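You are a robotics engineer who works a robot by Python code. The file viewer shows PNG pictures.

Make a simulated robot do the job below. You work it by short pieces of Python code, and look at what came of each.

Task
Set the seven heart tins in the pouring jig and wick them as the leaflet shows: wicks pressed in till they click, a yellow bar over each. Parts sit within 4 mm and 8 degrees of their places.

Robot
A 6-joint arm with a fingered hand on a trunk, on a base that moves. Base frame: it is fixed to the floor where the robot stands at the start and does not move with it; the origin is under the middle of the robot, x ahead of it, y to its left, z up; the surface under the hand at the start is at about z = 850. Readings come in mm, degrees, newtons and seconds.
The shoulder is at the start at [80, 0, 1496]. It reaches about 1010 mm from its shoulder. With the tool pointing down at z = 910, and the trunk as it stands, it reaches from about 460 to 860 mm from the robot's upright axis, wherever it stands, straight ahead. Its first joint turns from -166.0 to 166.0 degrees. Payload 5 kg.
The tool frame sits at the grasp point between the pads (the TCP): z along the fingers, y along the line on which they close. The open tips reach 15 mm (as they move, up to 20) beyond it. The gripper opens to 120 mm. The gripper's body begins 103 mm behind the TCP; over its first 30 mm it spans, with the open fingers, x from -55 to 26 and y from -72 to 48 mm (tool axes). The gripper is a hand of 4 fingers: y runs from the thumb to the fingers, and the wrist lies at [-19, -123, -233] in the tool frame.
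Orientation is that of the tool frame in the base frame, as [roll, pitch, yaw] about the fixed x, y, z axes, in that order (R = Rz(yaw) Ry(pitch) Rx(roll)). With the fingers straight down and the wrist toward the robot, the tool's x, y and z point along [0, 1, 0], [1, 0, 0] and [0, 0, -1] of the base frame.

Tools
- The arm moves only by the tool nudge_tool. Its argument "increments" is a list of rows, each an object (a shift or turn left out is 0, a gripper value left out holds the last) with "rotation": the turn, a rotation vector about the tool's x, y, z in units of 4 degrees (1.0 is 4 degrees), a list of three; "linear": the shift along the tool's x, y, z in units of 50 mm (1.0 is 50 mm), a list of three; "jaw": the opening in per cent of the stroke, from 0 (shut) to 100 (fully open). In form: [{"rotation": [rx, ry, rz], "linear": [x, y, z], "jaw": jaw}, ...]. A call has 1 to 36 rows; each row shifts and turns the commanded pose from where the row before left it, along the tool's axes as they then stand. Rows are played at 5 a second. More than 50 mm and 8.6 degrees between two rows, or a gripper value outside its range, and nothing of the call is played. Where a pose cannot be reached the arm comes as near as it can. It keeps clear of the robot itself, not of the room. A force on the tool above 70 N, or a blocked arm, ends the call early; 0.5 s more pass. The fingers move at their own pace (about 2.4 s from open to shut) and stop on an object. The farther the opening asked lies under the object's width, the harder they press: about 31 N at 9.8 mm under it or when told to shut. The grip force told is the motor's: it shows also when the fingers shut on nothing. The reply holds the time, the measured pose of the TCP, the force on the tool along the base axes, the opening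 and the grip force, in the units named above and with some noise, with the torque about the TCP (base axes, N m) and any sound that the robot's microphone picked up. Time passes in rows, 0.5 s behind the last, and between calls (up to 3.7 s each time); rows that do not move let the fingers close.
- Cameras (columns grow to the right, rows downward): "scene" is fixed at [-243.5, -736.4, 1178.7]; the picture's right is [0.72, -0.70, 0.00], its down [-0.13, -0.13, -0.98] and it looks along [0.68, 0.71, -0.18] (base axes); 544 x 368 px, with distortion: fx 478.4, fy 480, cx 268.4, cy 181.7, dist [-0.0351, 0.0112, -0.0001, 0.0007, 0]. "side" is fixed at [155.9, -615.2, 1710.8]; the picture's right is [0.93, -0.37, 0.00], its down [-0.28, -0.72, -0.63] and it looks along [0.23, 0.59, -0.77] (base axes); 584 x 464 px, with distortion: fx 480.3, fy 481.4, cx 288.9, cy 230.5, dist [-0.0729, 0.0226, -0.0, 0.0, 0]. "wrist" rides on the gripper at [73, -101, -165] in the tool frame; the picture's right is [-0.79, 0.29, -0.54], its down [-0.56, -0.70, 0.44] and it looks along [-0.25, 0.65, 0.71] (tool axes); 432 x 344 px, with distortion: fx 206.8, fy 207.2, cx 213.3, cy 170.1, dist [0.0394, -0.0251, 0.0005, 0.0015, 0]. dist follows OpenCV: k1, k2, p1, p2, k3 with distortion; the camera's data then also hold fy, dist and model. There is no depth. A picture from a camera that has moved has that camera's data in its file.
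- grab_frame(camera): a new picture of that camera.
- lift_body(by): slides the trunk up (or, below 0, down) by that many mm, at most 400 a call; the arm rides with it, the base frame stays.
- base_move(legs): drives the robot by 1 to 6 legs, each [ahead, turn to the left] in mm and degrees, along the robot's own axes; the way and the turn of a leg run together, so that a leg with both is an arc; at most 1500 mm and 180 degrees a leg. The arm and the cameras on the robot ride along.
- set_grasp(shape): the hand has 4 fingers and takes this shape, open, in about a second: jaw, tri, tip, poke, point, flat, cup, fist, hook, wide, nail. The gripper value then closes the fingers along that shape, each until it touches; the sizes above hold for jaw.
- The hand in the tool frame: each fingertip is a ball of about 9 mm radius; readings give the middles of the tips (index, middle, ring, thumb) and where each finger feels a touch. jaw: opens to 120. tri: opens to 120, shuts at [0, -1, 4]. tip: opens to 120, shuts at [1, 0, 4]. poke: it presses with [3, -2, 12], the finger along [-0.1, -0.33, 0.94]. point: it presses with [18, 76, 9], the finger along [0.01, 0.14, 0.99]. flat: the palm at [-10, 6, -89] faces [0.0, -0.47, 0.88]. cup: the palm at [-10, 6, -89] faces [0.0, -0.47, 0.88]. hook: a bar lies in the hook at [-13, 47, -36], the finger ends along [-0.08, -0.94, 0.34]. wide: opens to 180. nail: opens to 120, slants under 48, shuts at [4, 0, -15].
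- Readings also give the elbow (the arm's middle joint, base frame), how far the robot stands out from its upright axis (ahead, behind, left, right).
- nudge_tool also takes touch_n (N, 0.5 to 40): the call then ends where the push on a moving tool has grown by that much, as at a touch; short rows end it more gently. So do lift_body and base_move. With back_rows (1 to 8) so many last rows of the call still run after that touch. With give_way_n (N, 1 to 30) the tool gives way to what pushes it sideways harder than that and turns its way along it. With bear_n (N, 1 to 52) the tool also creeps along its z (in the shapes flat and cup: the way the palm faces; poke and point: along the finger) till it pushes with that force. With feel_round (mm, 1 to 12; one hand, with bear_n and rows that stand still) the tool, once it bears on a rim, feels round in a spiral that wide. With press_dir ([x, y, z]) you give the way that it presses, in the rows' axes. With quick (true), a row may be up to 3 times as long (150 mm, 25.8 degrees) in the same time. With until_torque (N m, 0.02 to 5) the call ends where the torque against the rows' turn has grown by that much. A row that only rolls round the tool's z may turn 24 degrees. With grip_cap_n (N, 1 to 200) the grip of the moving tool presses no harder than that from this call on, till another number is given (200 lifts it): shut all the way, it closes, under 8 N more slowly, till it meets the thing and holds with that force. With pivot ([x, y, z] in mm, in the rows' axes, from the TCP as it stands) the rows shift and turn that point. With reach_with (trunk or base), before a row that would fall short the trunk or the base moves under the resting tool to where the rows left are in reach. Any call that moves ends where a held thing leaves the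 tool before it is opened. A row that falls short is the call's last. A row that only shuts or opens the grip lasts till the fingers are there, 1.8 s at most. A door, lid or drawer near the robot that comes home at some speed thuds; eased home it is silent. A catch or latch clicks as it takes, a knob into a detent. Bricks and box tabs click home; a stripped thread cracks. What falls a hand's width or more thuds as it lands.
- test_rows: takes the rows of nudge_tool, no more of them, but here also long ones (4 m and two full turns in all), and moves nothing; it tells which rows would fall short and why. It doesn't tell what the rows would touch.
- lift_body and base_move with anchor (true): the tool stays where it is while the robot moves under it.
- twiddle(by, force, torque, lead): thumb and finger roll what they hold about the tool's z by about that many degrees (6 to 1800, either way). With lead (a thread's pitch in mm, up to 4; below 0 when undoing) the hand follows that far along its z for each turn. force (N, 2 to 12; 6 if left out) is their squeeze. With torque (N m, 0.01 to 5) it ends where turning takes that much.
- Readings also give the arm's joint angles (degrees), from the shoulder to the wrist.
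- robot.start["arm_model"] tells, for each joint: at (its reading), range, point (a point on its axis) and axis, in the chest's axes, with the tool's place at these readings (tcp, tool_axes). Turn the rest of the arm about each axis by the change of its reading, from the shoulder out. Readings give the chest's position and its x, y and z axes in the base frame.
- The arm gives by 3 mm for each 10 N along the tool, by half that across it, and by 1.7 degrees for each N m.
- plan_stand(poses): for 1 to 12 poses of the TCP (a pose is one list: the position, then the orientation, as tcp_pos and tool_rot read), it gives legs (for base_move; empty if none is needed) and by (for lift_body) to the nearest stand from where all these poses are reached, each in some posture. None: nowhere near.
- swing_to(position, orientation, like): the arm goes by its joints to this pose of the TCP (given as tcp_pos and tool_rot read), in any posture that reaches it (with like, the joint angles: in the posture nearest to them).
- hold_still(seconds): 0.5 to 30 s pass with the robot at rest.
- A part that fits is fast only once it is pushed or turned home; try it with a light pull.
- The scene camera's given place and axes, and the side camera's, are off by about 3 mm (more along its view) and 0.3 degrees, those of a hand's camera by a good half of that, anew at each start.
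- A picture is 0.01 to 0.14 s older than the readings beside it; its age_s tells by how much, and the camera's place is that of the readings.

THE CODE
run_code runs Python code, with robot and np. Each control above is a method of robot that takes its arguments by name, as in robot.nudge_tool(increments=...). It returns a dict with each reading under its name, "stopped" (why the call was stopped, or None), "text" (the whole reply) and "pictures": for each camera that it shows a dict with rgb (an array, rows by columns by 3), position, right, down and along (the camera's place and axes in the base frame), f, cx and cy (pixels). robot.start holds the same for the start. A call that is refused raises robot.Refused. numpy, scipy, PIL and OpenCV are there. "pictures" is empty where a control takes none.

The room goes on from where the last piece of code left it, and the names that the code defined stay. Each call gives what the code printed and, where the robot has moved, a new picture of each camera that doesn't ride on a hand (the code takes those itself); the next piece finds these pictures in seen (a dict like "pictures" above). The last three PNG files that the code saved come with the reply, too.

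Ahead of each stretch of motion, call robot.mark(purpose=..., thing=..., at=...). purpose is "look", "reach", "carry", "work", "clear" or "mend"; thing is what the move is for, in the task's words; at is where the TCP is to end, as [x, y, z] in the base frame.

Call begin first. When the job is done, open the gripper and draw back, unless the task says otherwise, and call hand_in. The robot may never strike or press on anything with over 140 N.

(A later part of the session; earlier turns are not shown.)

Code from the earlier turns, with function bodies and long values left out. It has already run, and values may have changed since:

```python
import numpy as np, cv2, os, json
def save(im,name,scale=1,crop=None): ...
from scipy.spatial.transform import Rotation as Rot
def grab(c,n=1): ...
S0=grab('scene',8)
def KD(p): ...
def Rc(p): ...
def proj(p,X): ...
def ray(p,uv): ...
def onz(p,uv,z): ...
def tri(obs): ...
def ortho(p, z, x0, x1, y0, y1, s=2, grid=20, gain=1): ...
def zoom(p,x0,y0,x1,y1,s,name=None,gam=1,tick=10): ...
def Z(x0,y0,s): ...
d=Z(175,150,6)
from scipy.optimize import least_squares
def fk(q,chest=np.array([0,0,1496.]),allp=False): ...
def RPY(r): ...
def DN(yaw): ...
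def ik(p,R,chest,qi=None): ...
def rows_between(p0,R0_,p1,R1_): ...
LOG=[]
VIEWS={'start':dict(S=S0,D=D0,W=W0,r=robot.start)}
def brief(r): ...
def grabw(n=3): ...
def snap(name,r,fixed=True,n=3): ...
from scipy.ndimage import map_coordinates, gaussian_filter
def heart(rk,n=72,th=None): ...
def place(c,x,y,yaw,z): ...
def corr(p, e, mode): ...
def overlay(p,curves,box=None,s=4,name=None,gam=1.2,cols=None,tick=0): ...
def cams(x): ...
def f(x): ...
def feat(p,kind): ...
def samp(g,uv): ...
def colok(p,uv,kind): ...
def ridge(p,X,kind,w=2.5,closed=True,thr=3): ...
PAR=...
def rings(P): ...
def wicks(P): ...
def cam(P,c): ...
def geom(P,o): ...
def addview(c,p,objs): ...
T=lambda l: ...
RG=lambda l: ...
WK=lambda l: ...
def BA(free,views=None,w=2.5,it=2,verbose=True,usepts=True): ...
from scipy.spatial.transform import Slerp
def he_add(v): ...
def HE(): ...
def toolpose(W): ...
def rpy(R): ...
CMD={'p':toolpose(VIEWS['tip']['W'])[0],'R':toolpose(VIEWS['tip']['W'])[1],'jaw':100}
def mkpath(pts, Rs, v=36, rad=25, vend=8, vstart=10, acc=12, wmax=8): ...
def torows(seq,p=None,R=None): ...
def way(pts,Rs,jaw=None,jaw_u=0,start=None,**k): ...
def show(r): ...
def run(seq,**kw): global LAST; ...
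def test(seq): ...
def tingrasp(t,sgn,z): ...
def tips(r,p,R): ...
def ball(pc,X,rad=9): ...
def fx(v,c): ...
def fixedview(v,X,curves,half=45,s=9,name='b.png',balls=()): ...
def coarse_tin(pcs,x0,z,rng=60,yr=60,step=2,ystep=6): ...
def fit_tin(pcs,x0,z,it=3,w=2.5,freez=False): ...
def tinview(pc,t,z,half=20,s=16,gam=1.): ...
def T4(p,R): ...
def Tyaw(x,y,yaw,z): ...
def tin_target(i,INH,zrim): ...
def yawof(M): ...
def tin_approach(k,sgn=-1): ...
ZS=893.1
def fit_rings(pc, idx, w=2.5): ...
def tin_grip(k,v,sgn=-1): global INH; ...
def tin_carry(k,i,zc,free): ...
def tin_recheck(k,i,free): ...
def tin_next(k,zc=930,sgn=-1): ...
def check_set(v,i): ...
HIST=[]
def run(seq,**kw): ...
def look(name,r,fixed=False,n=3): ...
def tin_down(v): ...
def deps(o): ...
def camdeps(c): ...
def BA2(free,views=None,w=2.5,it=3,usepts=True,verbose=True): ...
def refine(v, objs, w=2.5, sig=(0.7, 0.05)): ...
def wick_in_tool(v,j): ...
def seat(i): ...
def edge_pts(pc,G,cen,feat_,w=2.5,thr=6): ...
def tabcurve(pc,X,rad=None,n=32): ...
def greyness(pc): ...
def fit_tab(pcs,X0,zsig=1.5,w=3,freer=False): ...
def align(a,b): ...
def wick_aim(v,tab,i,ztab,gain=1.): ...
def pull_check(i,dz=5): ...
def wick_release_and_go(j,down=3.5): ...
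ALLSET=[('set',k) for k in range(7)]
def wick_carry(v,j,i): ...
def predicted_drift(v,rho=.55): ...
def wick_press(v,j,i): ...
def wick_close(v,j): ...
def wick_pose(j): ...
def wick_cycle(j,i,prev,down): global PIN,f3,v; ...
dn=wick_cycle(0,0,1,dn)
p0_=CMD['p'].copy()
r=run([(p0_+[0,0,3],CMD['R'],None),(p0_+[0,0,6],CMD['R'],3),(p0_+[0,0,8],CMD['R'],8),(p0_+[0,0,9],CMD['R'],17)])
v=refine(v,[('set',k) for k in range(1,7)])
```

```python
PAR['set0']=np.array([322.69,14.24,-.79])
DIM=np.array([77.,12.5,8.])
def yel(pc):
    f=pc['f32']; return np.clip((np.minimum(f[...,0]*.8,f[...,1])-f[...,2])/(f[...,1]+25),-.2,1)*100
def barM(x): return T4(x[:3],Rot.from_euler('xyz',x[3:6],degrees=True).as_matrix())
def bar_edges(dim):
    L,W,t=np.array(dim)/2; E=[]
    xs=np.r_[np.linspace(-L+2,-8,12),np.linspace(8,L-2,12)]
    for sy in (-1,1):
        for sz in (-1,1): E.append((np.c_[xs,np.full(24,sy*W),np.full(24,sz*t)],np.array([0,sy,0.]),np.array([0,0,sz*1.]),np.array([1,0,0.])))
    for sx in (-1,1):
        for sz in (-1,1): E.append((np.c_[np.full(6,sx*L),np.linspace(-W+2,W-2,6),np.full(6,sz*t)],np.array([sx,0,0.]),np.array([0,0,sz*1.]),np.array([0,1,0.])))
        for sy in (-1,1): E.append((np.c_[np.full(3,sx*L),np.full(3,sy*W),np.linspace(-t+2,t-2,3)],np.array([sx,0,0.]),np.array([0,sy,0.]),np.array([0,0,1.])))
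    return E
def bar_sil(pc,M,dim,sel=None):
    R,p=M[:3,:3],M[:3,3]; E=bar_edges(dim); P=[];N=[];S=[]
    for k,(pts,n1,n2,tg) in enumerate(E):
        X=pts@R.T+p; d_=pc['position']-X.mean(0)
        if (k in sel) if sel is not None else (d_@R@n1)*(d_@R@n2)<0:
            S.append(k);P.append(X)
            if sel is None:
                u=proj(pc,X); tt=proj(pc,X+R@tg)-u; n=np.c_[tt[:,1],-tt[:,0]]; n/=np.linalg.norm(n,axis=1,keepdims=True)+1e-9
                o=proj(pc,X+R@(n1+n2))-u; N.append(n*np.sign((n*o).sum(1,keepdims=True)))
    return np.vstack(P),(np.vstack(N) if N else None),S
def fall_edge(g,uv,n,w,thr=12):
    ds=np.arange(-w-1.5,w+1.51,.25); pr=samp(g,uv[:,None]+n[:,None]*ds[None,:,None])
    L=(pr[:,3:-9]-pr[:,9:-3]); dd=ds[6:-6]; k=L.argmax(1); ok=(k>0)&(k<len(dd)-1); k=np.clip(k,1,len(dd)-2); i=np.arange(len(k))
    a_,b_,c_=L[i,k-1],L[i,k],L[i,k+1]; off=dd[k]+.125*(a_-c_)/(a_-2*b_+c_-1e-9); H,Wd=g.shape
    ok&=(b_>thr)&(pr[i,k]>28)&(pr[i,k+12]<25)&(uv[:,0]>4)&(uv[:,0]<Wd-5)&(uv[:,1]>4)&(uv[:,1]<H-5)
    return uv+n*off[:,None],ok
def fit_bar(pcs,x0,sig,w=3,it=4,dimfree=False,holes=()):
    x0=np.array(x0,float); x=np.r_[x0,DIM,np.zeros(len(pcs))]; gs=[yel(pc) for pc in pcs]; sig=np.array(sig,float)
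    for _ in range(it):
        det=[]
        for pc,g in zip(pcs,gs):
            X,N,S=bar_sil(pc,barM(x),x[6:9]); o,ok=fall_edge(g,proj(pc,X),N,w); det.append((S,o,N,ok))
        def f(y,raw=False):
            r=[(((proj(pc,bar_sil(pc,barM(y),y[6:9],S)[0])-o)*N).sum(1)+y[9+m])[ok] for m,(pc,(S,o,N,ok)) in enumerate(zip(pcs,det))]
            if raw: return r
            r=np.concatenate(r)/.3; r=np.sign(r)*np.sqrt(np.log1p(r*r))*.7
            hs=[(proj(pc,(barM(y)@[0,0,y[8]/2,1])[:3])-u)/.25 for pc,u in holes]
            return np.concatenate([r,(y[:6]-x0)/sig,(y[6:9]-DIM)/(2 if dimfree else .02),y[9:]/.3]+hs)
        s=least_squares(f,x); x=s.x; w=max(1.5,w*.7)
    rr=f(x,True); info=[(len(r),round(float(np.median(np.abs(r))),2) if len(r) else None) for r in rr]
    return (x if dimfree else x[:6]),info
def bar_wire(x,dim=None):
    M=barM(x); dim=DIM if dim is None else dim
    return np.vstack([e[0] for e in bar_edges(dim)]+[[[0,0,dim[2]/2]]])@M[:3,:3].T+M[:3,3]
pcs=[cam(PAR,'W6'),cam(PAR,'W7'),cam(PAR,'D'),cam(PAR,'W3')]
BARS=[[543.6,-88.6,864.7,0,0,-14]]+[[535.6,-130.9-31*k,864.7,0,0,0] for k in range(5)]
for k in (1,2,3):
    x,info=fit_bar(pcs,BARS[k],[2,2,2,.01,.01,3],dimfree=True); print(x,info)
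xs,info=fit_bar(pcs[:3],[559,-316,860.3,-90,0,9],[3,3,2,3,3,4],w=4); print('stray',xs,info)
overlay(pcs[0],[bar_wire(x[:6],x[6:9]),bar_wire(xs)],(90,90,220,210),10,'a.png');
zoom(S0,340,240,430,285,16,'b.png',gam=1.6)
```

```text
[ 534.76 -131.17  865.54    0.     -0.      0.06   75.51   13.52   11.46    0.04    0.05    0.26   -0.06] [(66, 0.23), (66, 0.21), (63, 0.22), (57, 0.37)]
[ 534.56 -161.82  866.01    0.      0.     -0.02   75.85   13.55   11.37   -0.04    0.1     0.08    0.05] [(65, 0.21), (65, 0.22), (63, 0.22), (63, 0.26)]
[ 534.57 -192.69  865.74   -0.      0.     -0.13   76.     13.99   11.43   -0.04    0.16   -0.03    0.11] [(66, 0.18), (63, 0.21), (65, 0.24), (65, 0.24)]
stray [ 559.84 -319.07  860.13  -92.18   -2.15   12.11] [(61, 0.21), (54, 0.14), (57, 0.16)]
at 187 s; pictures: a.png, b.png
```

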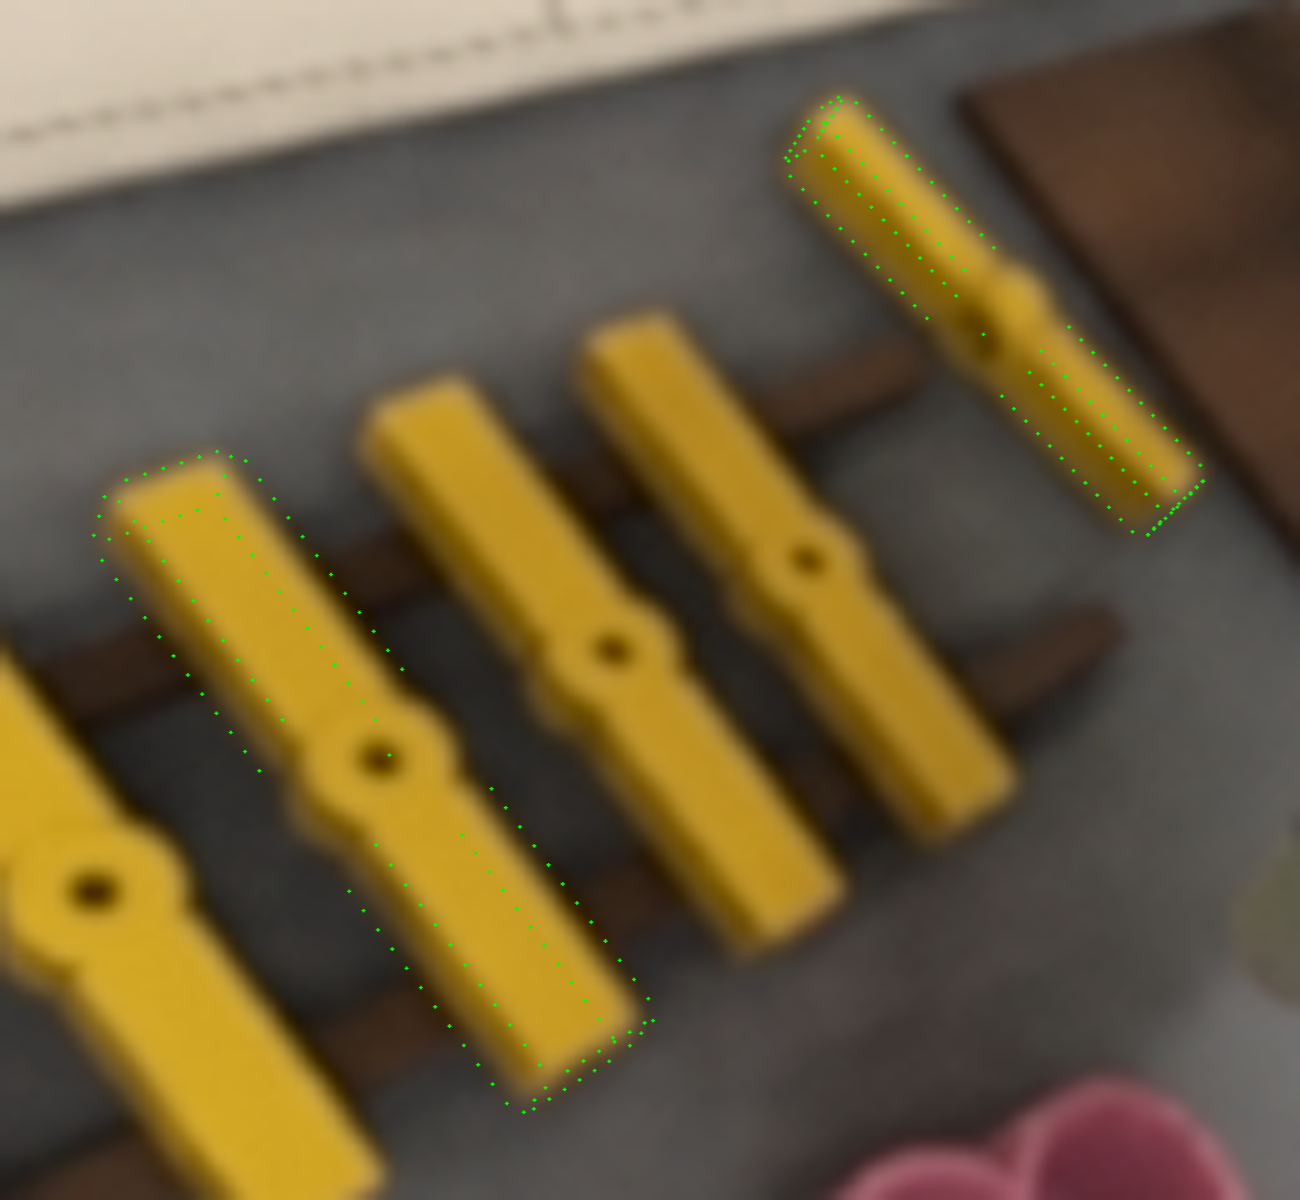

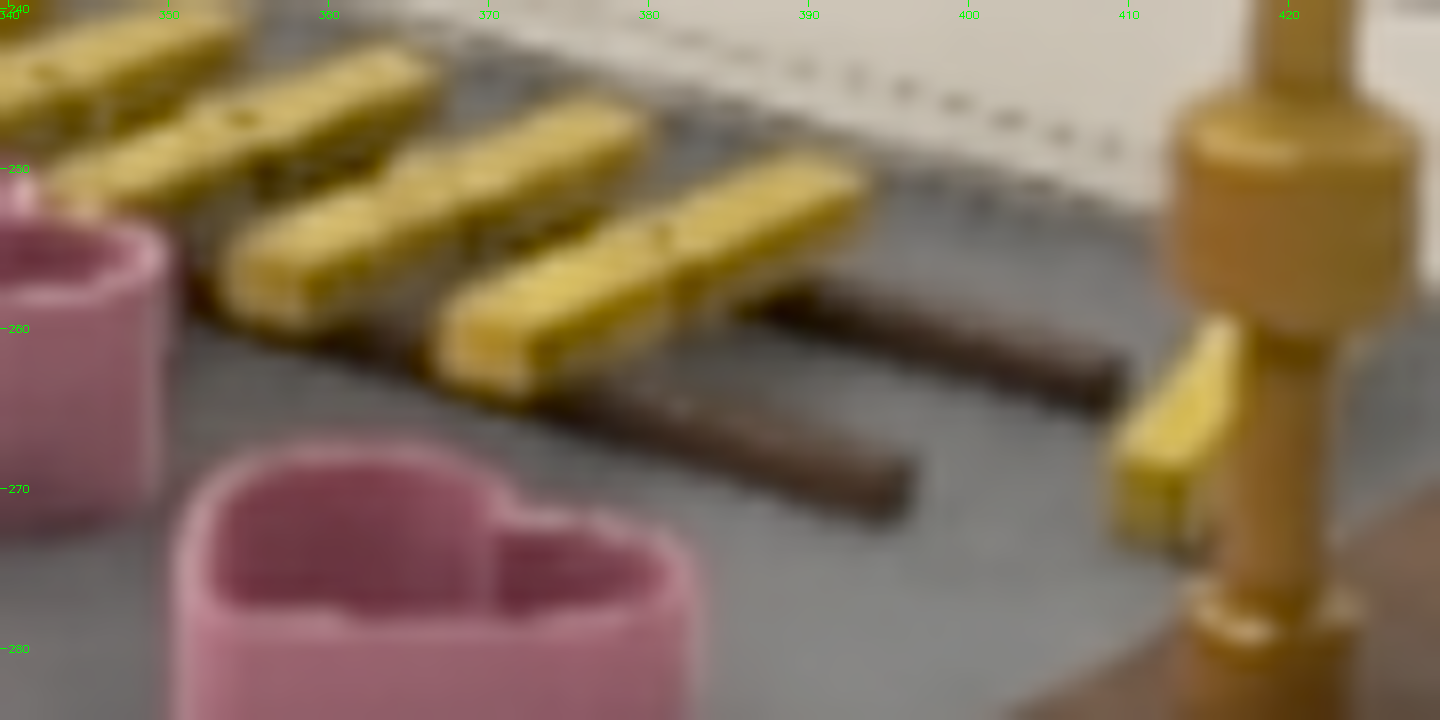

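```python
def yel(pc):
    f=pc['f32']; g=np.minimum(f[...,0]*.8,f[...,1])-f[...,2]; return g*80/max(60,np.percentile(g,99.8))
def fall_edge(g,uv,n,w,thr=10):
    ds=np.arange(-w-1.5,w+1.51,.25); pr=samp(g,uv[:,None]+n[:,None]*ds[None,:,None])
    L=(pr[:,3:-9]-pr[:,9:-3]); dd=ds[6:-6]; k=L.argmax(1); ok=(k>0)&(k<len(dd)-1); k=np.clip(k,1,len(dd)-2); i=np.arange(len(k))
    a_,b_,c_=L[i,k-1],L[i,k],L[i,k+1]; off=dd[k]+.125*(a_-c_)/(a_-2*b_+c_-1e-9); H,Wd=g.shape
    ok&=(b_>thr)&(pr[i,k]>25)&(pr[i,k+12]<20)&(uv[:,0]>4)&(uv[:,0]<Wd-5)&(uv[:,1]>4)&(uv[:,1]<H-5)
    return uv+n*off[:,None],ok
pcs=[cam(PAR,'W6'),cam(PAR,'W7'),cam(PAR,'D'),cam(PAR,'W3'),cam(PAR,'S')]
for k in (1,2,3,4,5):
    x,info=fit_bar(pcs,BARS[k],[2,2,2,.01,.01,3],dimfree=True,w=2.5); print(x,info)
x0_,info=fit_bar(pcs[1:4]+[cam(PAR,'W8')],BARS[0],[2,2,2,.01,.01,3],dimfree=True,w=3); print(x0_,info)
xs,info=fit_bar(pcs[:3],[559,-318,860.3,-90,0,11],[3,3,2,3,3,4],w=3,dimfree=True); print('stray',xs,info)
overlay(pcs[0],[bar_wire(x[:6],x[6:9]),bar_wire(xs[:6],xs[6:9])],(130,90,220,190),12,'a.png');
# rail ends
zz=Z(340,240,16)
print('rail end near top',tri([(pcs[4],zz(893,465)),(pcs[2],d(1332,1150)),(pcs[0],Z(90,90,10)(1110,618))]))
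print('rail end near bottom',onz(pcs[4],zz(885,520),852.5))
print('rail end far top',tri([(pcs[4],zz(1108,365)),(pcs[0],Z(90,90,10)(915,352))]))
```

```text
[ 535.56 -131.46  864.92   -0.     -0.      0.18   74.53   11.18    8.3     0.02   -0.09   -0.09   -0.12    0.04] [(62, 0.17), (61, 0.15), (54, 0.18), (38, 0.11), (30, 0.14)]
[ 535.18 -162.03  866.85    0.      0.      0.06   74.56   10.92    5.66    0.15    0.02   -0.13   -0.18   -0.31] [(49, 0.15), (43, 0.15), (53, 0.14), (48, 0.1), (29, 0.35)]
[ 535.29 -192.54  865.74   -0.      0.      0.02   74.04   10.89    8.26    0.24    0.16   -0.39   -0.34   -0.32] [(51, 0.14), (56, 0.15), (60, 0.16), (52, 0.21), (19, 0.37)]
[ 535.51 -223.64  865.39   -0.     -0.      0.14   74.38   10.77    8.65    0.09    0.03   -0.36   -0.15    0.09] [(66, 0.13), (59, 0.14), (60, 0.23), (26, 0.18), (29, 0.61)]
[ 535.57 -254.71  865.      0.      0.      0.08   75.21   11.26    8.42    0.01   -0.04   -0.31    0.      0.18] [(62, 0.08), (59, 0.12), (65, 0.23), (0, None), (35, 0.43)]
[543.64 -89.28 864.53  -0.     0.   -12.94  74.79  11.11   8.43  -0.13   0.05   0.03  -0.13] [(64, 0.09), (42, 0.1), (40, 0.12), (47, 0.07)]
stray [ 559.96 -318.51  860.08  -88.19   -2.09   11.86   75.77   11.87    7.96   -0.01    0.09   -0.26] [(61, 0.07), (65, 0.09), (53, 0.08)]
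rail end near top (array([ 511.85, -301.71,  858.42]), [array([0. , 0.1]), array([ 0.2, -0.2]), array([0.2, 0.2])])
rail end near bottom [ 510.04 -302.06  852.5 ]
rail end far top (array([ 560.29, -302.13,  858.58]), [array([ 0.2, -0.2]), array([-0.1,  0.4])])
at 187 s; pictures: a.png
```

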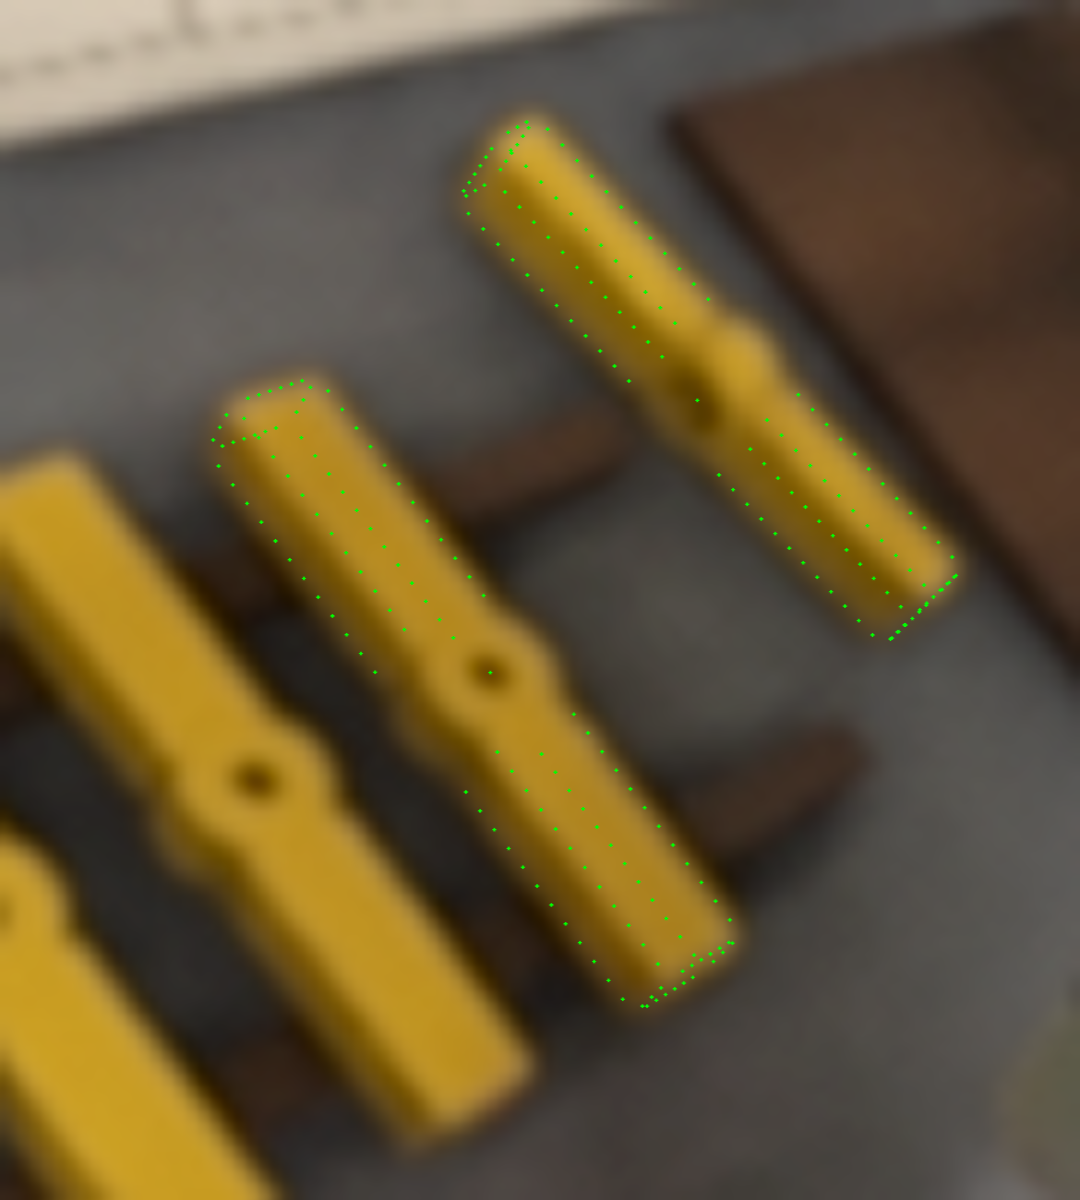

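```python
DIM=np.array([75.,11.2,8.3]); ZB=864.9
BARS=[[543.64,-89.28,ZB,0,0,-12.9]]+[[535.5,-131.3-30.85*k,ZB,0,0,0] for k in range(5)]
BPIN=np.array([.9,-.6,4.1]); GOFF=-10.; MEANOFF=np.zeros(3)
def bar_grasp(b,side=0.):
    R=RPY([176.4,0,b[5]]); u=np.array([np.cos(np.radians(b[5])),np.sin(np.radians(b[5])),0]); w_=np.array([u[1],-u[0],0])
    return np.r_[b[:2],ZB+.8]+GOFF*u+side*w_-R@BPIN,R
def bar_approach(k,jaw=12.5,side=1.5,zc=955):
    g,Rg=bar_grasp(BARS[k],side); a_=CMD['p'].copy(); a_[2]=zc
    m=np.array([430,(a_[1]*.3+g[1]*.7),zc-3]); Rm=Slerp([0,1],Rot.from_matrix([CMD['R'],Rg]))(.65).as_matrix()
    return g,way([a_,m,g+[0,0,50],g+[0,0,19]],[CMD['R'],Rm,Rg,Rg],rad=[14,50,18],jaw=jaw,jaw_u=1.2)
g,seq=bar_approach(5); test(seq)
robot.mark(purpose='reach',thing='yellow bar',at=[float(x) for x in g])
r=run(seq); v=look('b5',r,True)
def bar_look(v,k):
    x,info=fit_bar([v['cw']],BARS[k],[3,3,.3,.01,.01,3],w=3.5); print('bar',k,x,info,'expected',BARS[k][:2]); return x,info
x,info=bar_look(v,5); bar_look(v,4); bar_look(v,3)
tp=tips(r,v['p'],v['R'])
overlay(v['cw'],[bar_wire(x)]+[ball(v['cw'],t) for t in tp],(100,130,290,320),7,'a.png')
zoom(v['S'],140,205,300,305,10,'b.png',gam=1.3); zoom(v['D'],190,215,310,360,9,'c.png',gam=1.3)
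```

```text
16 every row is in reach
fingertips at the last pose, as now bent (base frame): [[525.0, -275.0, 885.0], [513.0, -248.0, 944.0], [491.0, -244.0, 953.0], [525.0, -237.0, 884.0]]
clock=190.9 stopped=None tcp_pos=[525.2, -257.1, 890.0] tool_rot=[176.4, 0.1, 0.0] wrist_force=[0.3, 0.3, -0.2] opening=11.7 grasp_force=0.0 tips [[2.5, 16.1, 4.6], [-0.4, -17.3, 3.7]]
    {"joints allow a turn about the tool's z of": [20.0, -140.0]}
b5 at [ 526.07 -257.39  888.49] [176.39   0.26   0.06] off cmd [ 1.47 -0.85 -0.33]
bar 5 [ 534.38 -256.04  864.92    0.      0.      0.1 ] [(33, 0.09)] expected [535.5, -254.70000000000002]
bar 4 [ 534.65 -225.47  864.75    0.     -0.      0.01] [(65, 0.21)] expected [535.5, -223.85000000000002]
bar 3 [ 534.44 -194.97  864.81    0.     -0.      0.16] [(50, 0.13)] expected [535.5, -193.0]
at 191 s; pictures: scene, side, a.png, b.png, c.png
```

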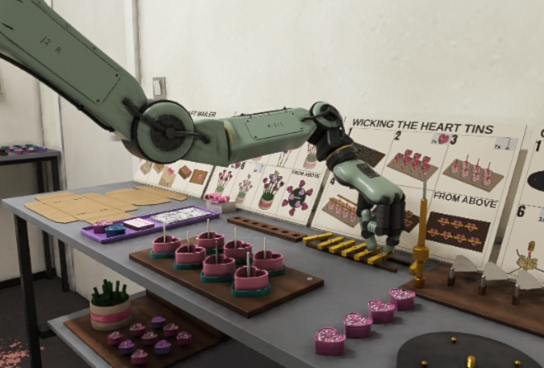

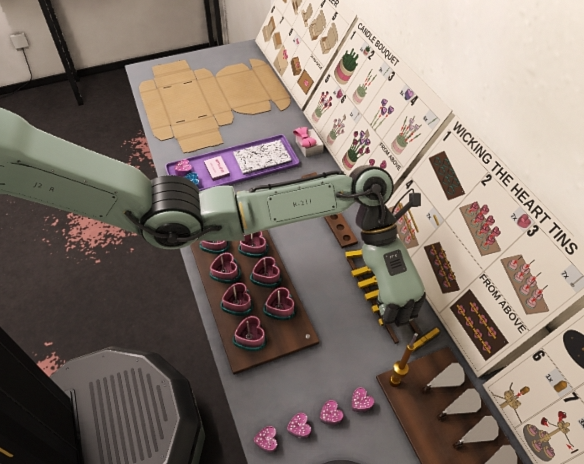

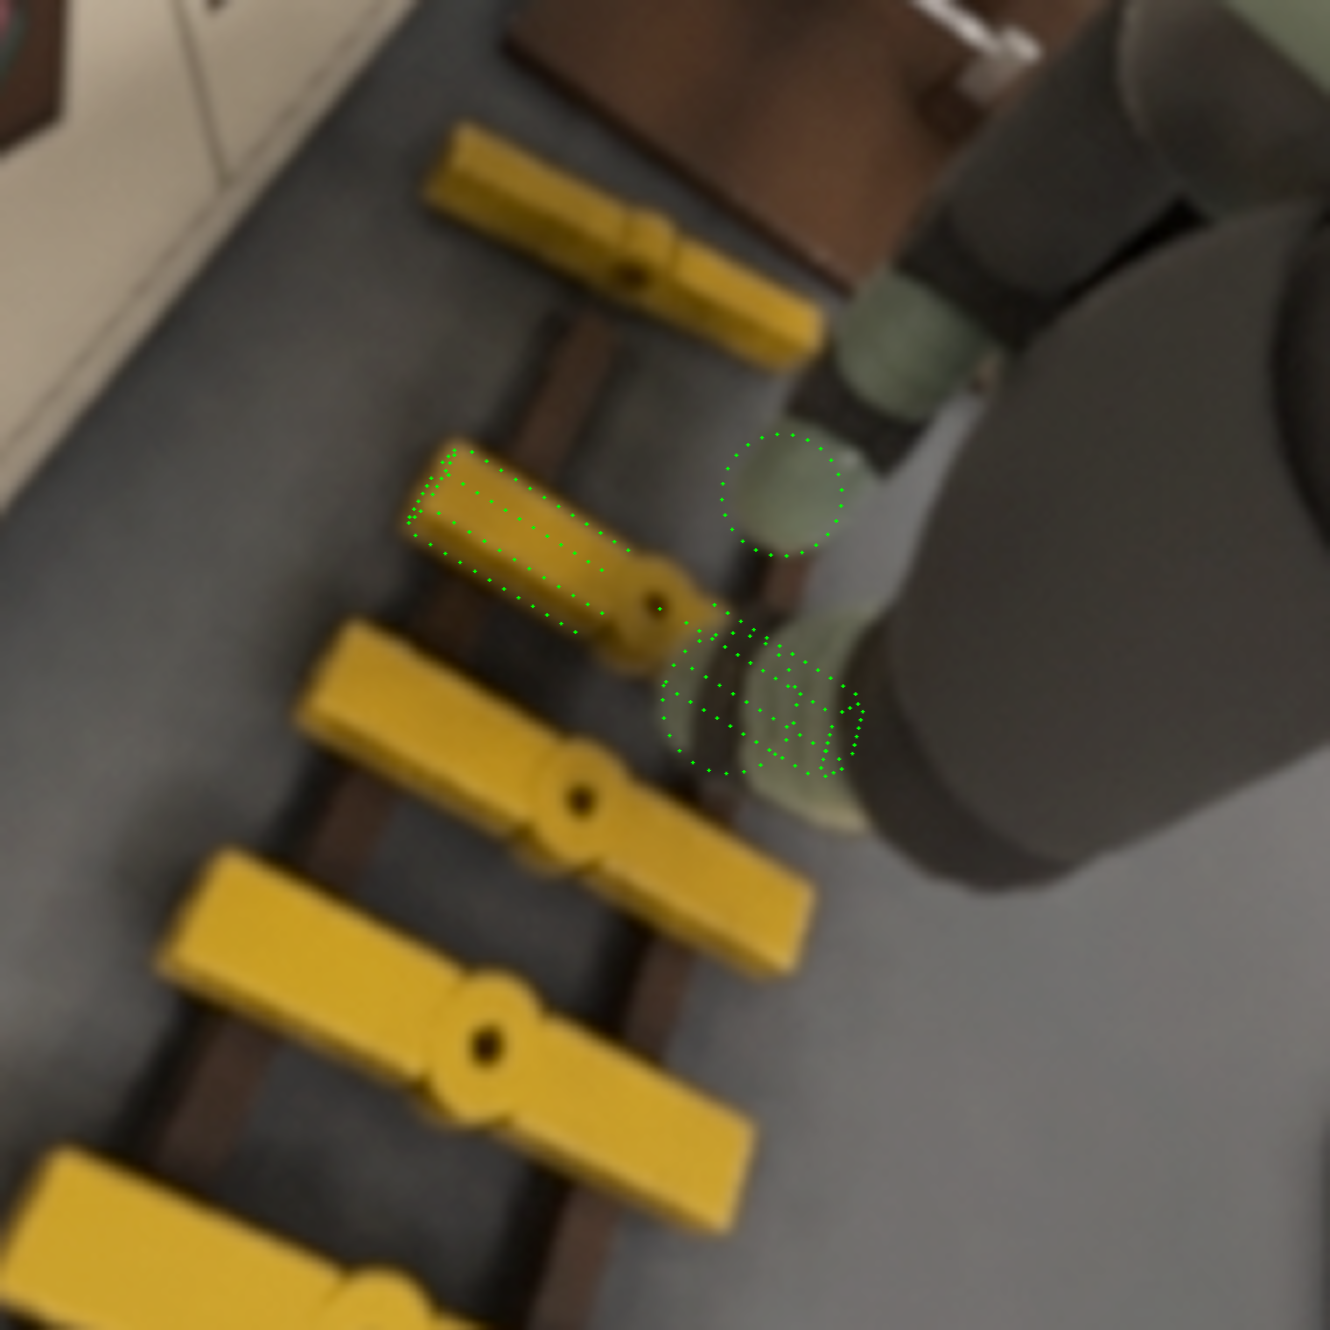

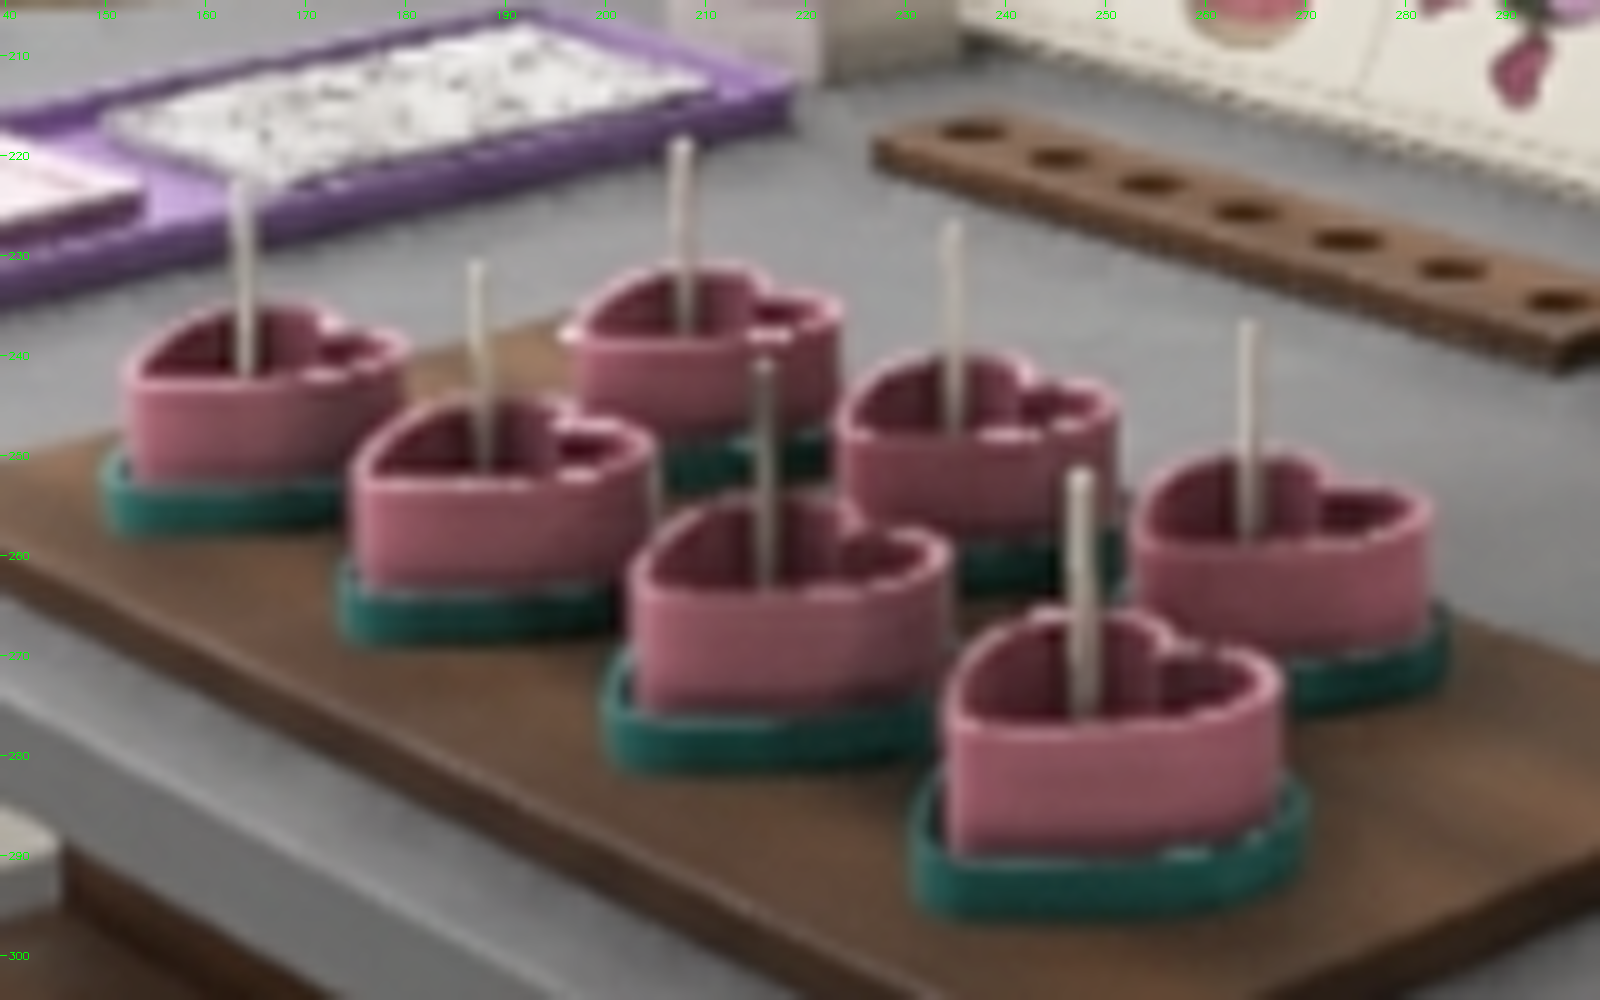

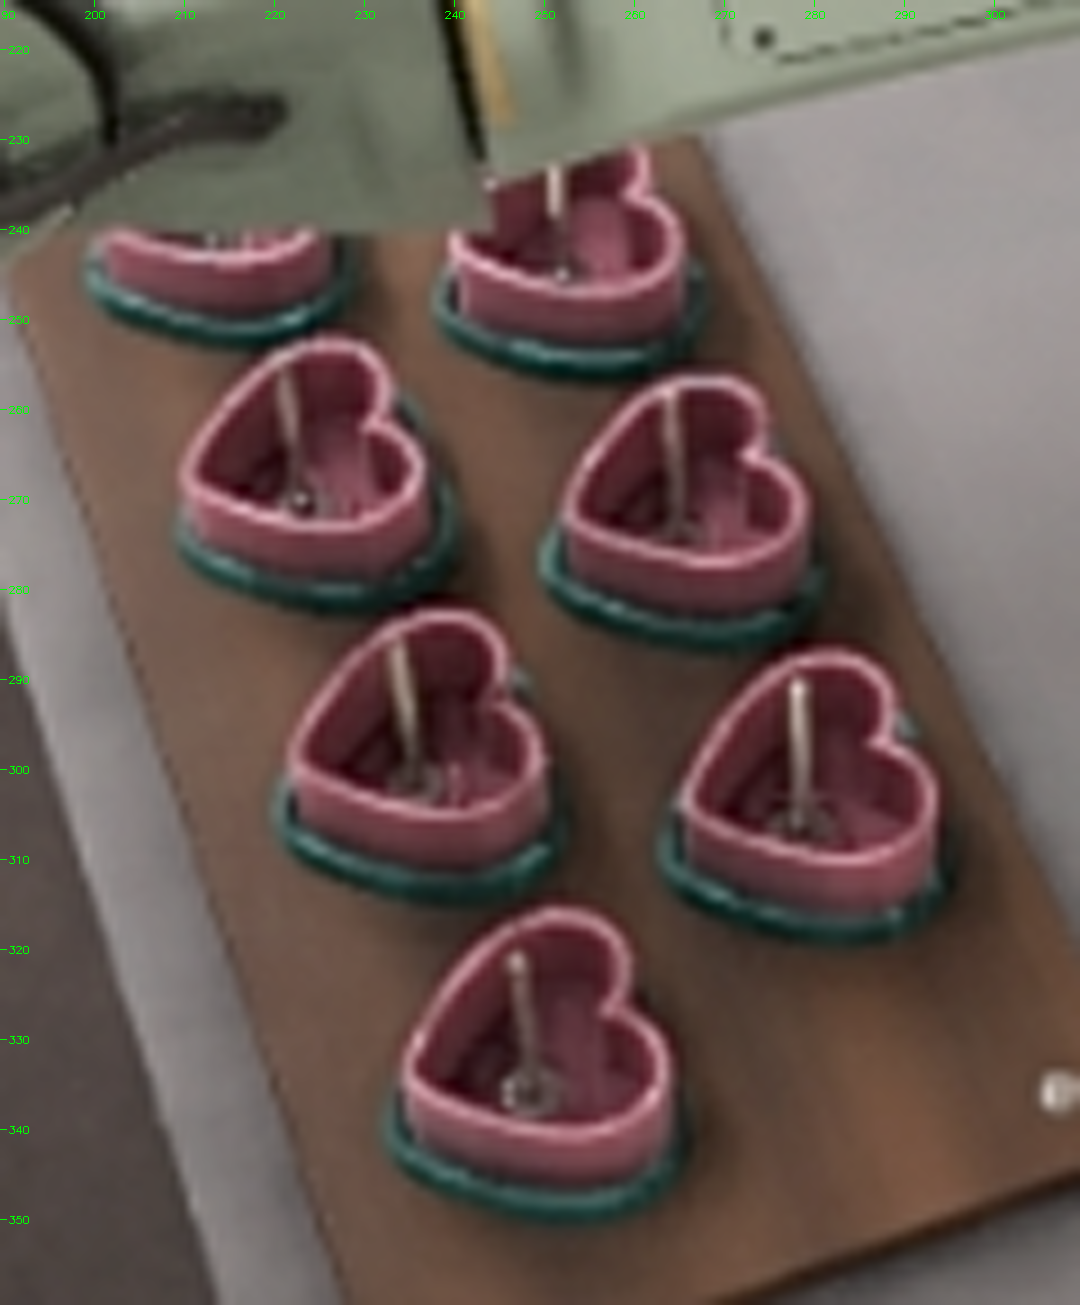

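```python
def bar_pick(v,k,x,cap=7):
    g1,Rg=bar_grasp(x,1.3); g2,_=bar_grasp(x,0.3); dr=predicted_drift(v,.6)
    dz=(v['p']-CMD['p'])[2]*.4
    c1=CMD['p']+(g1-v['p'])-dr+[0,0,dz]; c2=CMD['p']+(g2-v['p'])-dr+[0,0,dz]; print('to',c1)
    seq=way([c1+[0,0,10],c1],[Rg,Rg],v=9,vstart=8,vend=4,rad=4)
    r=run(seq,touch_n=5); assert r['stopped'] is None
    r=run([(c2,Rg,0)],grip_cap_n=cap)
    v=look('bc%d'%k,r,True); return v
v=bar_pick(v,5,x)
x,info=bar_look(v,5); bar_look(v,4); tp=tips(LAST,v['p'],v['R'])
overlay(v['cw'],[bar_wire(x)],(130,150,290,300),7,'a.png')
fixedview(v,v['p'],[],half=25,s=14,balls=tp)
```

```text
to [ 522.6  -257.19  870.03]
clock=192.0 stopped=None tcp_pos=[524.1, -257.8, 870.9] tool_rot=[176.4, 0.1, 0.0] wrist_force=[0.6, 0.3, -0.1] opening=11.7 grasp_force=0.0 tips [[2.5, 16.1, 4.6], [-0.4, -17.3, 3.7]]
    {"joints allow a turn about the tool's z of": [20.0, -140.0]}
clock=192.7 stopped=None tcp_pos=[522.3, -257.2, 870.4] tool_rot=[176.4, 0.1, 0.0] wrist_force=[-0.6, 0.1, -0.3] opening=3.8 grasp_force=7.2 tips [[1.9, 13.3, 6.0], [0.2, -14.6, 3.3]]
    {'touch': [[2.2, 6.1, 4.6], None, None, [0.9, -6.4, 4.8]], "joints allow a turn about the tool's z of": [20.0, -140.0]}
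bc5 at [ 524.05 -257.15  871.42] [176.34   0.05   0.08] off cmd [ 1.45 -0.96  1.39]
bar 5 [ 534.4  -257.51  864.93    0.      0.      2.28] [(32, 0.12)] expected [535.5, -254.70000000000002]
bar 4 [ 534.92 -223.67  864.75    0.     -0.     -1.  ] [(66, 0.16)] expected [535.5, -223.85000000000002]
at 193 s; pictures: scene, side, a.png, b.png
```

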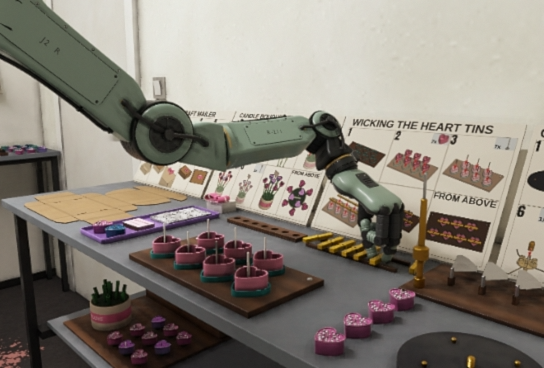

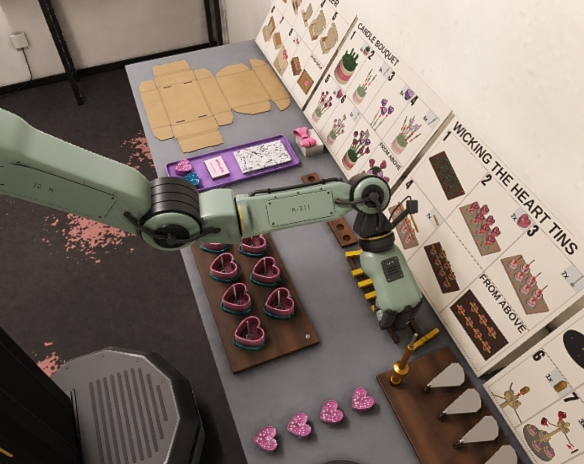

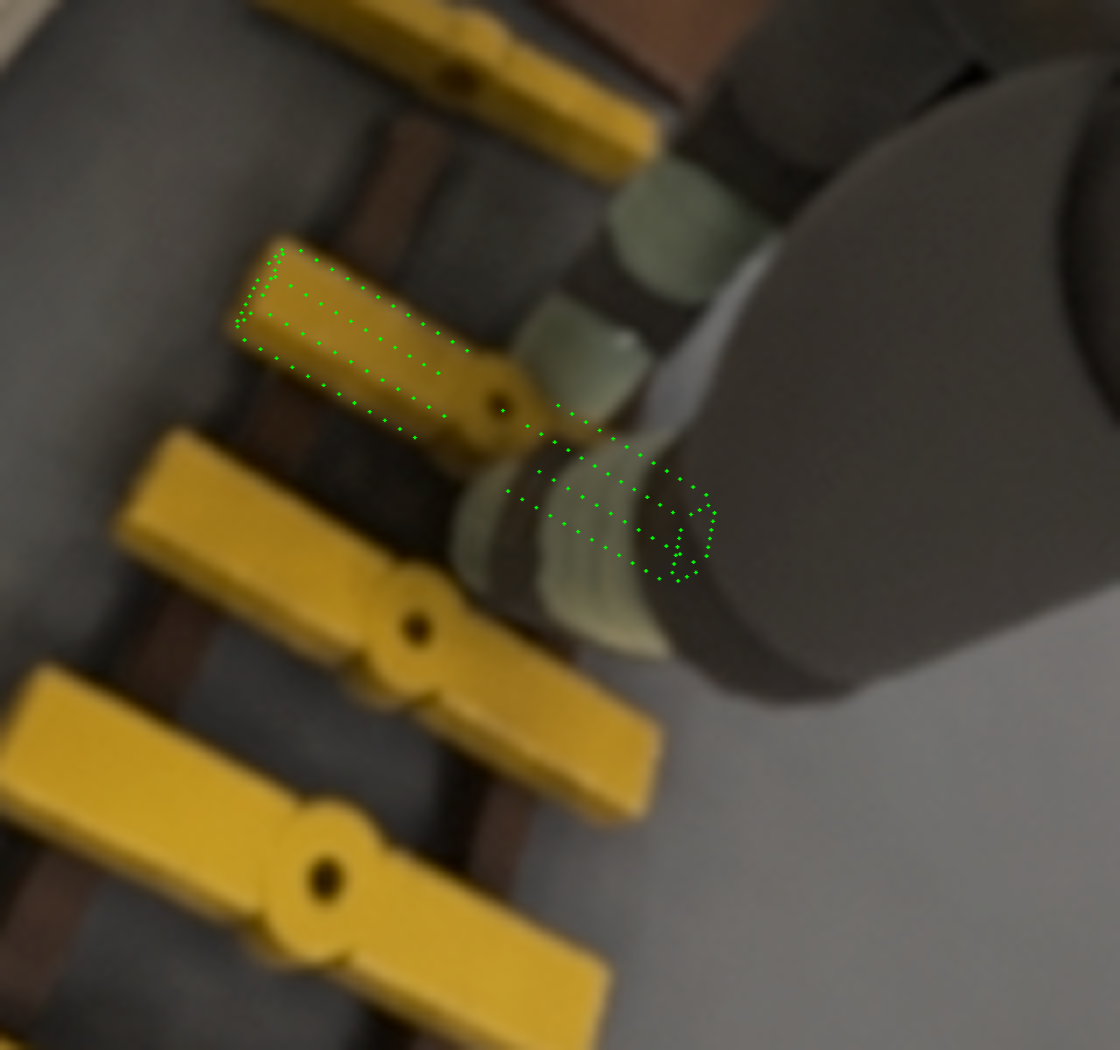

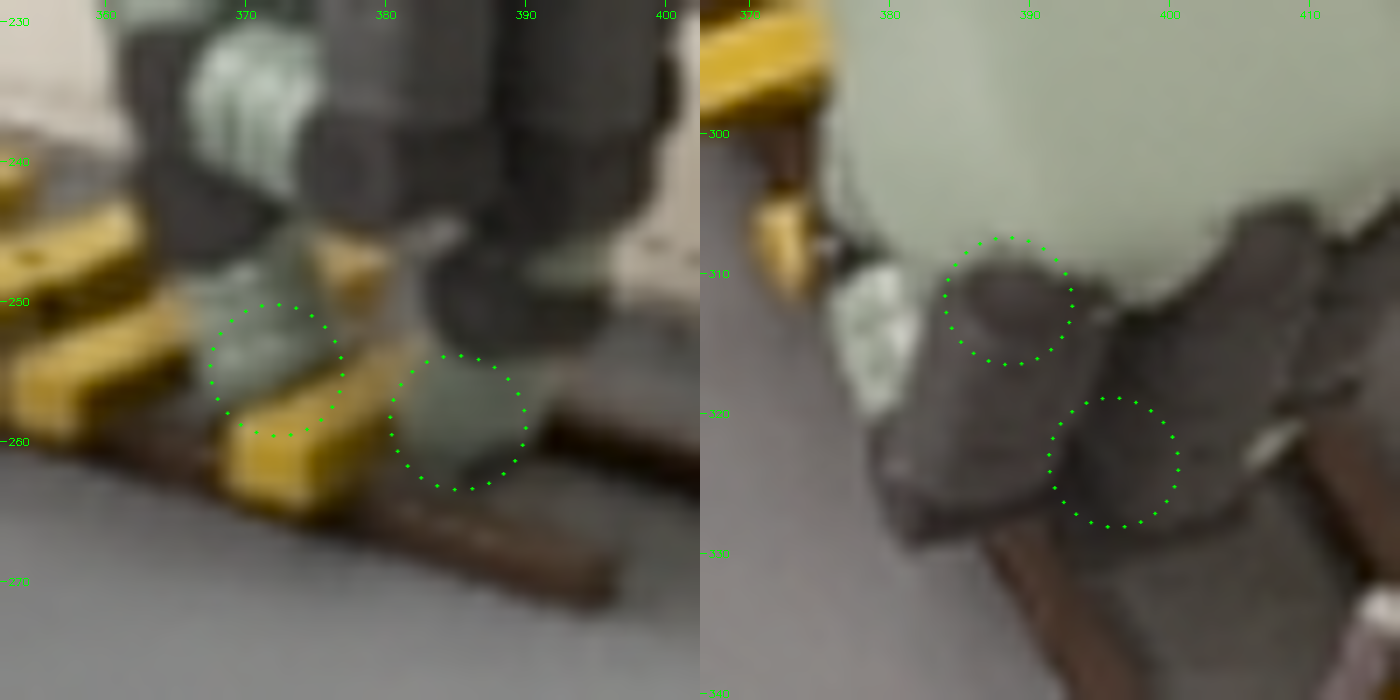

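```python
def fit_wick(pcs,xy0,z0=897,z1=922,sig=1.5,w=2):
    x=np.array(xy0,float); L=lambda y:np.c_[np.tile(y,(12,1)),np.linspace(z0,z1,12)]
    for _ in range(2):
        det=[ridge(pc,L(x),'white',w,closed=False,thr=4) for pc in pcs]
        def f(y):
            r=np.concatenate([((proj(pc,L(y))-o)*n).sum(1)[ok] for pc,(o,n,ok) in zip(pcs,det)])/.25
            return np.r_[np.sign(r)*np.sqrt(np.log1p(r*r))*.6,(y-xy0)/sig]
        x=least_squares(f,x).x; w=1.5
    return x,[int(d_[2].sum()) for d_ in det]
vb=VIEWS['b5']
for i in range(7):
    pcs=[fx(vb,'S'),fx(vb,'D')] if i not in (0,3) else [fx(vb,'S'),fx(VIEWS['wc1'],'D') if i==3 else fx(vb,'D')]
    ft=fit_tin(pcs,PAR['set%d'%i],ZS); PAR['set%d'%i]=ft[0][:3].copy()
    wx,n=fit_wick(pcs,seat(i)); print(i,ft,'seat',seat(i),'wick',wx,wx-seat(i),n)
print('top z',tri([(fx(vb,'S'),Z(140,205,10)(1080,476)),(fx(vb,'D'),Z(190,215,9)(516,962))]),tri([(fx(vb,'S'),Z(140,205,10)(1248,326)),(fx(vb,'D'),Z(190,215,9)(797,688))]))
def hole_px(pc,X,rad=4):
    u=proj(pc,X); f=pc['f32']; g=gaussian_filter(f[...,0]+f[...,1],.8); x0,y0=np.round(u).astype(int)
    sub=g[y0-rad:y0+rad+1,x0-rad:x0+rad+1]; LoG=(gaussian_filter(g,2.2)-g)[y0-rad:y0+rad+1,x0-rad:x0+rad+1]
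    j,i=np.unravel_index(LoG.argmax(),LoG.shape); c=np.array([x0-rad+i,y0-rad+j],float)
    for _ in range(3):
        a_=np.arange(-2.5,2.6,.25); A,B=np.meshgrid(a_,a_); uv=np.stack([c[0]+A,c[1]+B],-1); val=samp(f[...,0]+f[...,1],uv)
        m=A*A+B*B<=6.3; wgt=np.clip((val[m].min()*.45+np.percentile(val[m],85)*.55)-val,0,None)*m; c=c+[(wgt*A).sum()/wgt.sum(),(wgt*B).sum()/wgt.sum()]
    return c,float(LoG.max())
def bar_fit_h(pcs,x0,sig,w=3):
    x,info=fit_bar(pcs,x0,sig,w=w,it=2); u,q=hole_px(pcs[0],(barM(x)@[0,0,DIM[2]/2,1])[:3])
    if q>5: x,info=fit_bar(pcs,x0,sig,w=w,holes=[(pcs[0],u)])
    return x,info,round(q,1),np.round(proj(pcs[0],(barM(x)@[0,0,DIM[2]/2,1])[:3])-u,2)
x,*inf=bar_fit_h([v['cw']],x,[3,3,.3,.01,.01,3]); print(x,inf)
BIN=np.linalg.inv(T4(v['p'],v['R']))@barM(x); print(BIN)
ZWT=925.7
def bar_target(i,BIN,z,xy=None):
    xy=seat(i) if xy is None else xy; M=barM([xy[0],xy[1],z,0,0,90])@np.linalg.inv(BIN); return M[:3,3],M[:3,:3]
def bar_carry(k,i,zc=956):
    pt,Rt=bar_target(i,BIN,ZWT+9.5); pt=pt-MEANOFF
    robot.mark(purpose='carry',thing='yellow bar',at=[float(x) for x in pt-[0,0,33]])
    a_=CMD['p']+[0,0,48]; b_=pt.copy(); b_[2]=zc; m=np.array([430,CMD['p'][1]*.6+pt[1]*.4,zc]); Rm=Slerp([0,1],Rot.from_matrix([CMD['R'],Rt]))(.5).as_matrix()
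    seq=way([a_,m,b_,pt],[CMD['R'],Rm,Rt,Rt],rad=[22,50,10],vstart=6,acc=9,vend=5)
    tr=robot.test_rows(increments=torows(seq))['text']; assert tr.startswith('every'),tr
    r=run(seq); assert r['stopped'] is None and r.get('touch')
    return bar_hover(k,i)
def bar_hover(k,i):
    v=look('bp%d'%k,LAST,True); v=refine(v,ALLSET)
    M=T4(v['p'],v['R'])@BIN; x0=np.r_[M[:3,3],rpy(M[:3,:3])]; pcs=[v['cw'],fx(v,'S'),fx(v,'D')]
    x,*inf=bar_fit_h(pcs,x0,[2,2,1.5,3,3,3],w=2.5); print('pred',x0,'\nfit ',x,inf); v['bar']=x
    wx,n=fit_wick(pcs[:2],seat(i),z0=897,z1=918); print('wick',wx,n,'seat',seat(i)); v['wx']=wx
    line=np.c_[np.tile(wx,(8,1)),np.linspace(893,ZWT,8)]
    overlay(v['cw'],[bar_wire(x),line],(140,160,280,290),7,'a.png'); fixedview(v,x[:3]-[0,0,15],[bar_wire(x),line],half=32,s=12)
    return v
v=bar_carry(5,6)
```

```text
0 (array([322.55,  14.19,  -0.78, 893.1 ]), 107, 0.13) seat [323.15  14.18] wick [322.88  15.45] [-0.27  1.27] [12, 8]
1 (array([323.14, -68.74,   0.65, 893.1 ]), 134, 0.1) seat [323.74 -68.73] wick [323.41 -68.95] [-0.34 -0.22] [11, 12]
2 (array([ 322.79, -151.14,    0.33,  893.1 ]), 137, 0.1) seat [ 323.39 -151.13] wick [ 323.74 -148.41] [0.35 2.72] [12, 12]
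3 (array([244.79,  53.92,   2.24, 893.1 ]), 130, 0.1) seat [245.39  53.95] wick [245.3   54.14] [-0.08  0.19] [12, 11]
4 (array([244.07, -27.61,   0.1 , 893.1 ]), 136, 0.07) seat [244.67 -27.6 ] wick [244.55 -27.14] [-0.12  0.46] [12, 12]
5 (array([ 245.91, -109.19,   -0.61,  893.1 ]), 142, 0.08) seat [ 246.51 -109.19] wick [ 246.59 -108.93] [0.08 0.26] [12, 12]
6 (array([ 246.29, -191.09,    0.31,  893.1 ]), 143, 0.07) seat [ 246.89 -191.09] wick [ 246.95 -189.66] [0.06 1.42] [12, 12]
top z (array([ 246.04, -191.88,  927.86]), [array([0.2, 0.1]), array([-0.2, -0.1])]) (array([ 322.6 , -150.78,  926.84]), [array([0.2, 0.1]), array([-0.2, -0.1])])
[ 534.69 -257.7   864.9     0.      0.      2.67] [[(33, 0.2)], 40.0, array([0.07, 0.2 ])]
[[ 1.   -0.05 -0.   10.65]
 [-0.05 -1.    0.06  0.15]
 [-0.   -0.06 -1.    6.52]
 [ 0.    0.    0.    1.  ]]
clock=196.5 stopped=None tcp_pos=[246.7, -202.3, 939.8] tool_rot=[176.4, -0.2, 87.2] wrist_force=[0.2, -0.3, 0.0] opening=3.0 grasp_force=7.2 tips [[3.2, 12.0, 6.2], [0.8, -14.6, 4.1]]
    {'touch': [[1.8, 5.9, 4.3], None, None, [1.0, -5.9, 5.7]], "joints allow a turn about the tool's z of": [90.0, -40.0]}
bp5 at [ 247.18 -203.02  940.95] [176.42  -0.18  87.27] off cmd [ 1.34 -1.32 -0.76]
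refined [-1.44  0.24 -0.11  0.02 -0.05 -0.1 ] 370 tool [ 246.64 -201.85  940.07]
pred [ 247.68 -191.21  933.59    0.11   -0.21   89.97] 
fit  [ 247.44 -190.35  933.04    1.22   -0.     90.66] [[(29, 0.1), (41, 0.1), (17, 0.09)], 78.9, array([-0.12,  0.14])]
wick [ 245.7  -190.45] [12, 12] seat [ 246.89 -191.09]
at 197 s; pictures: scene, side, a.png, b.png
```

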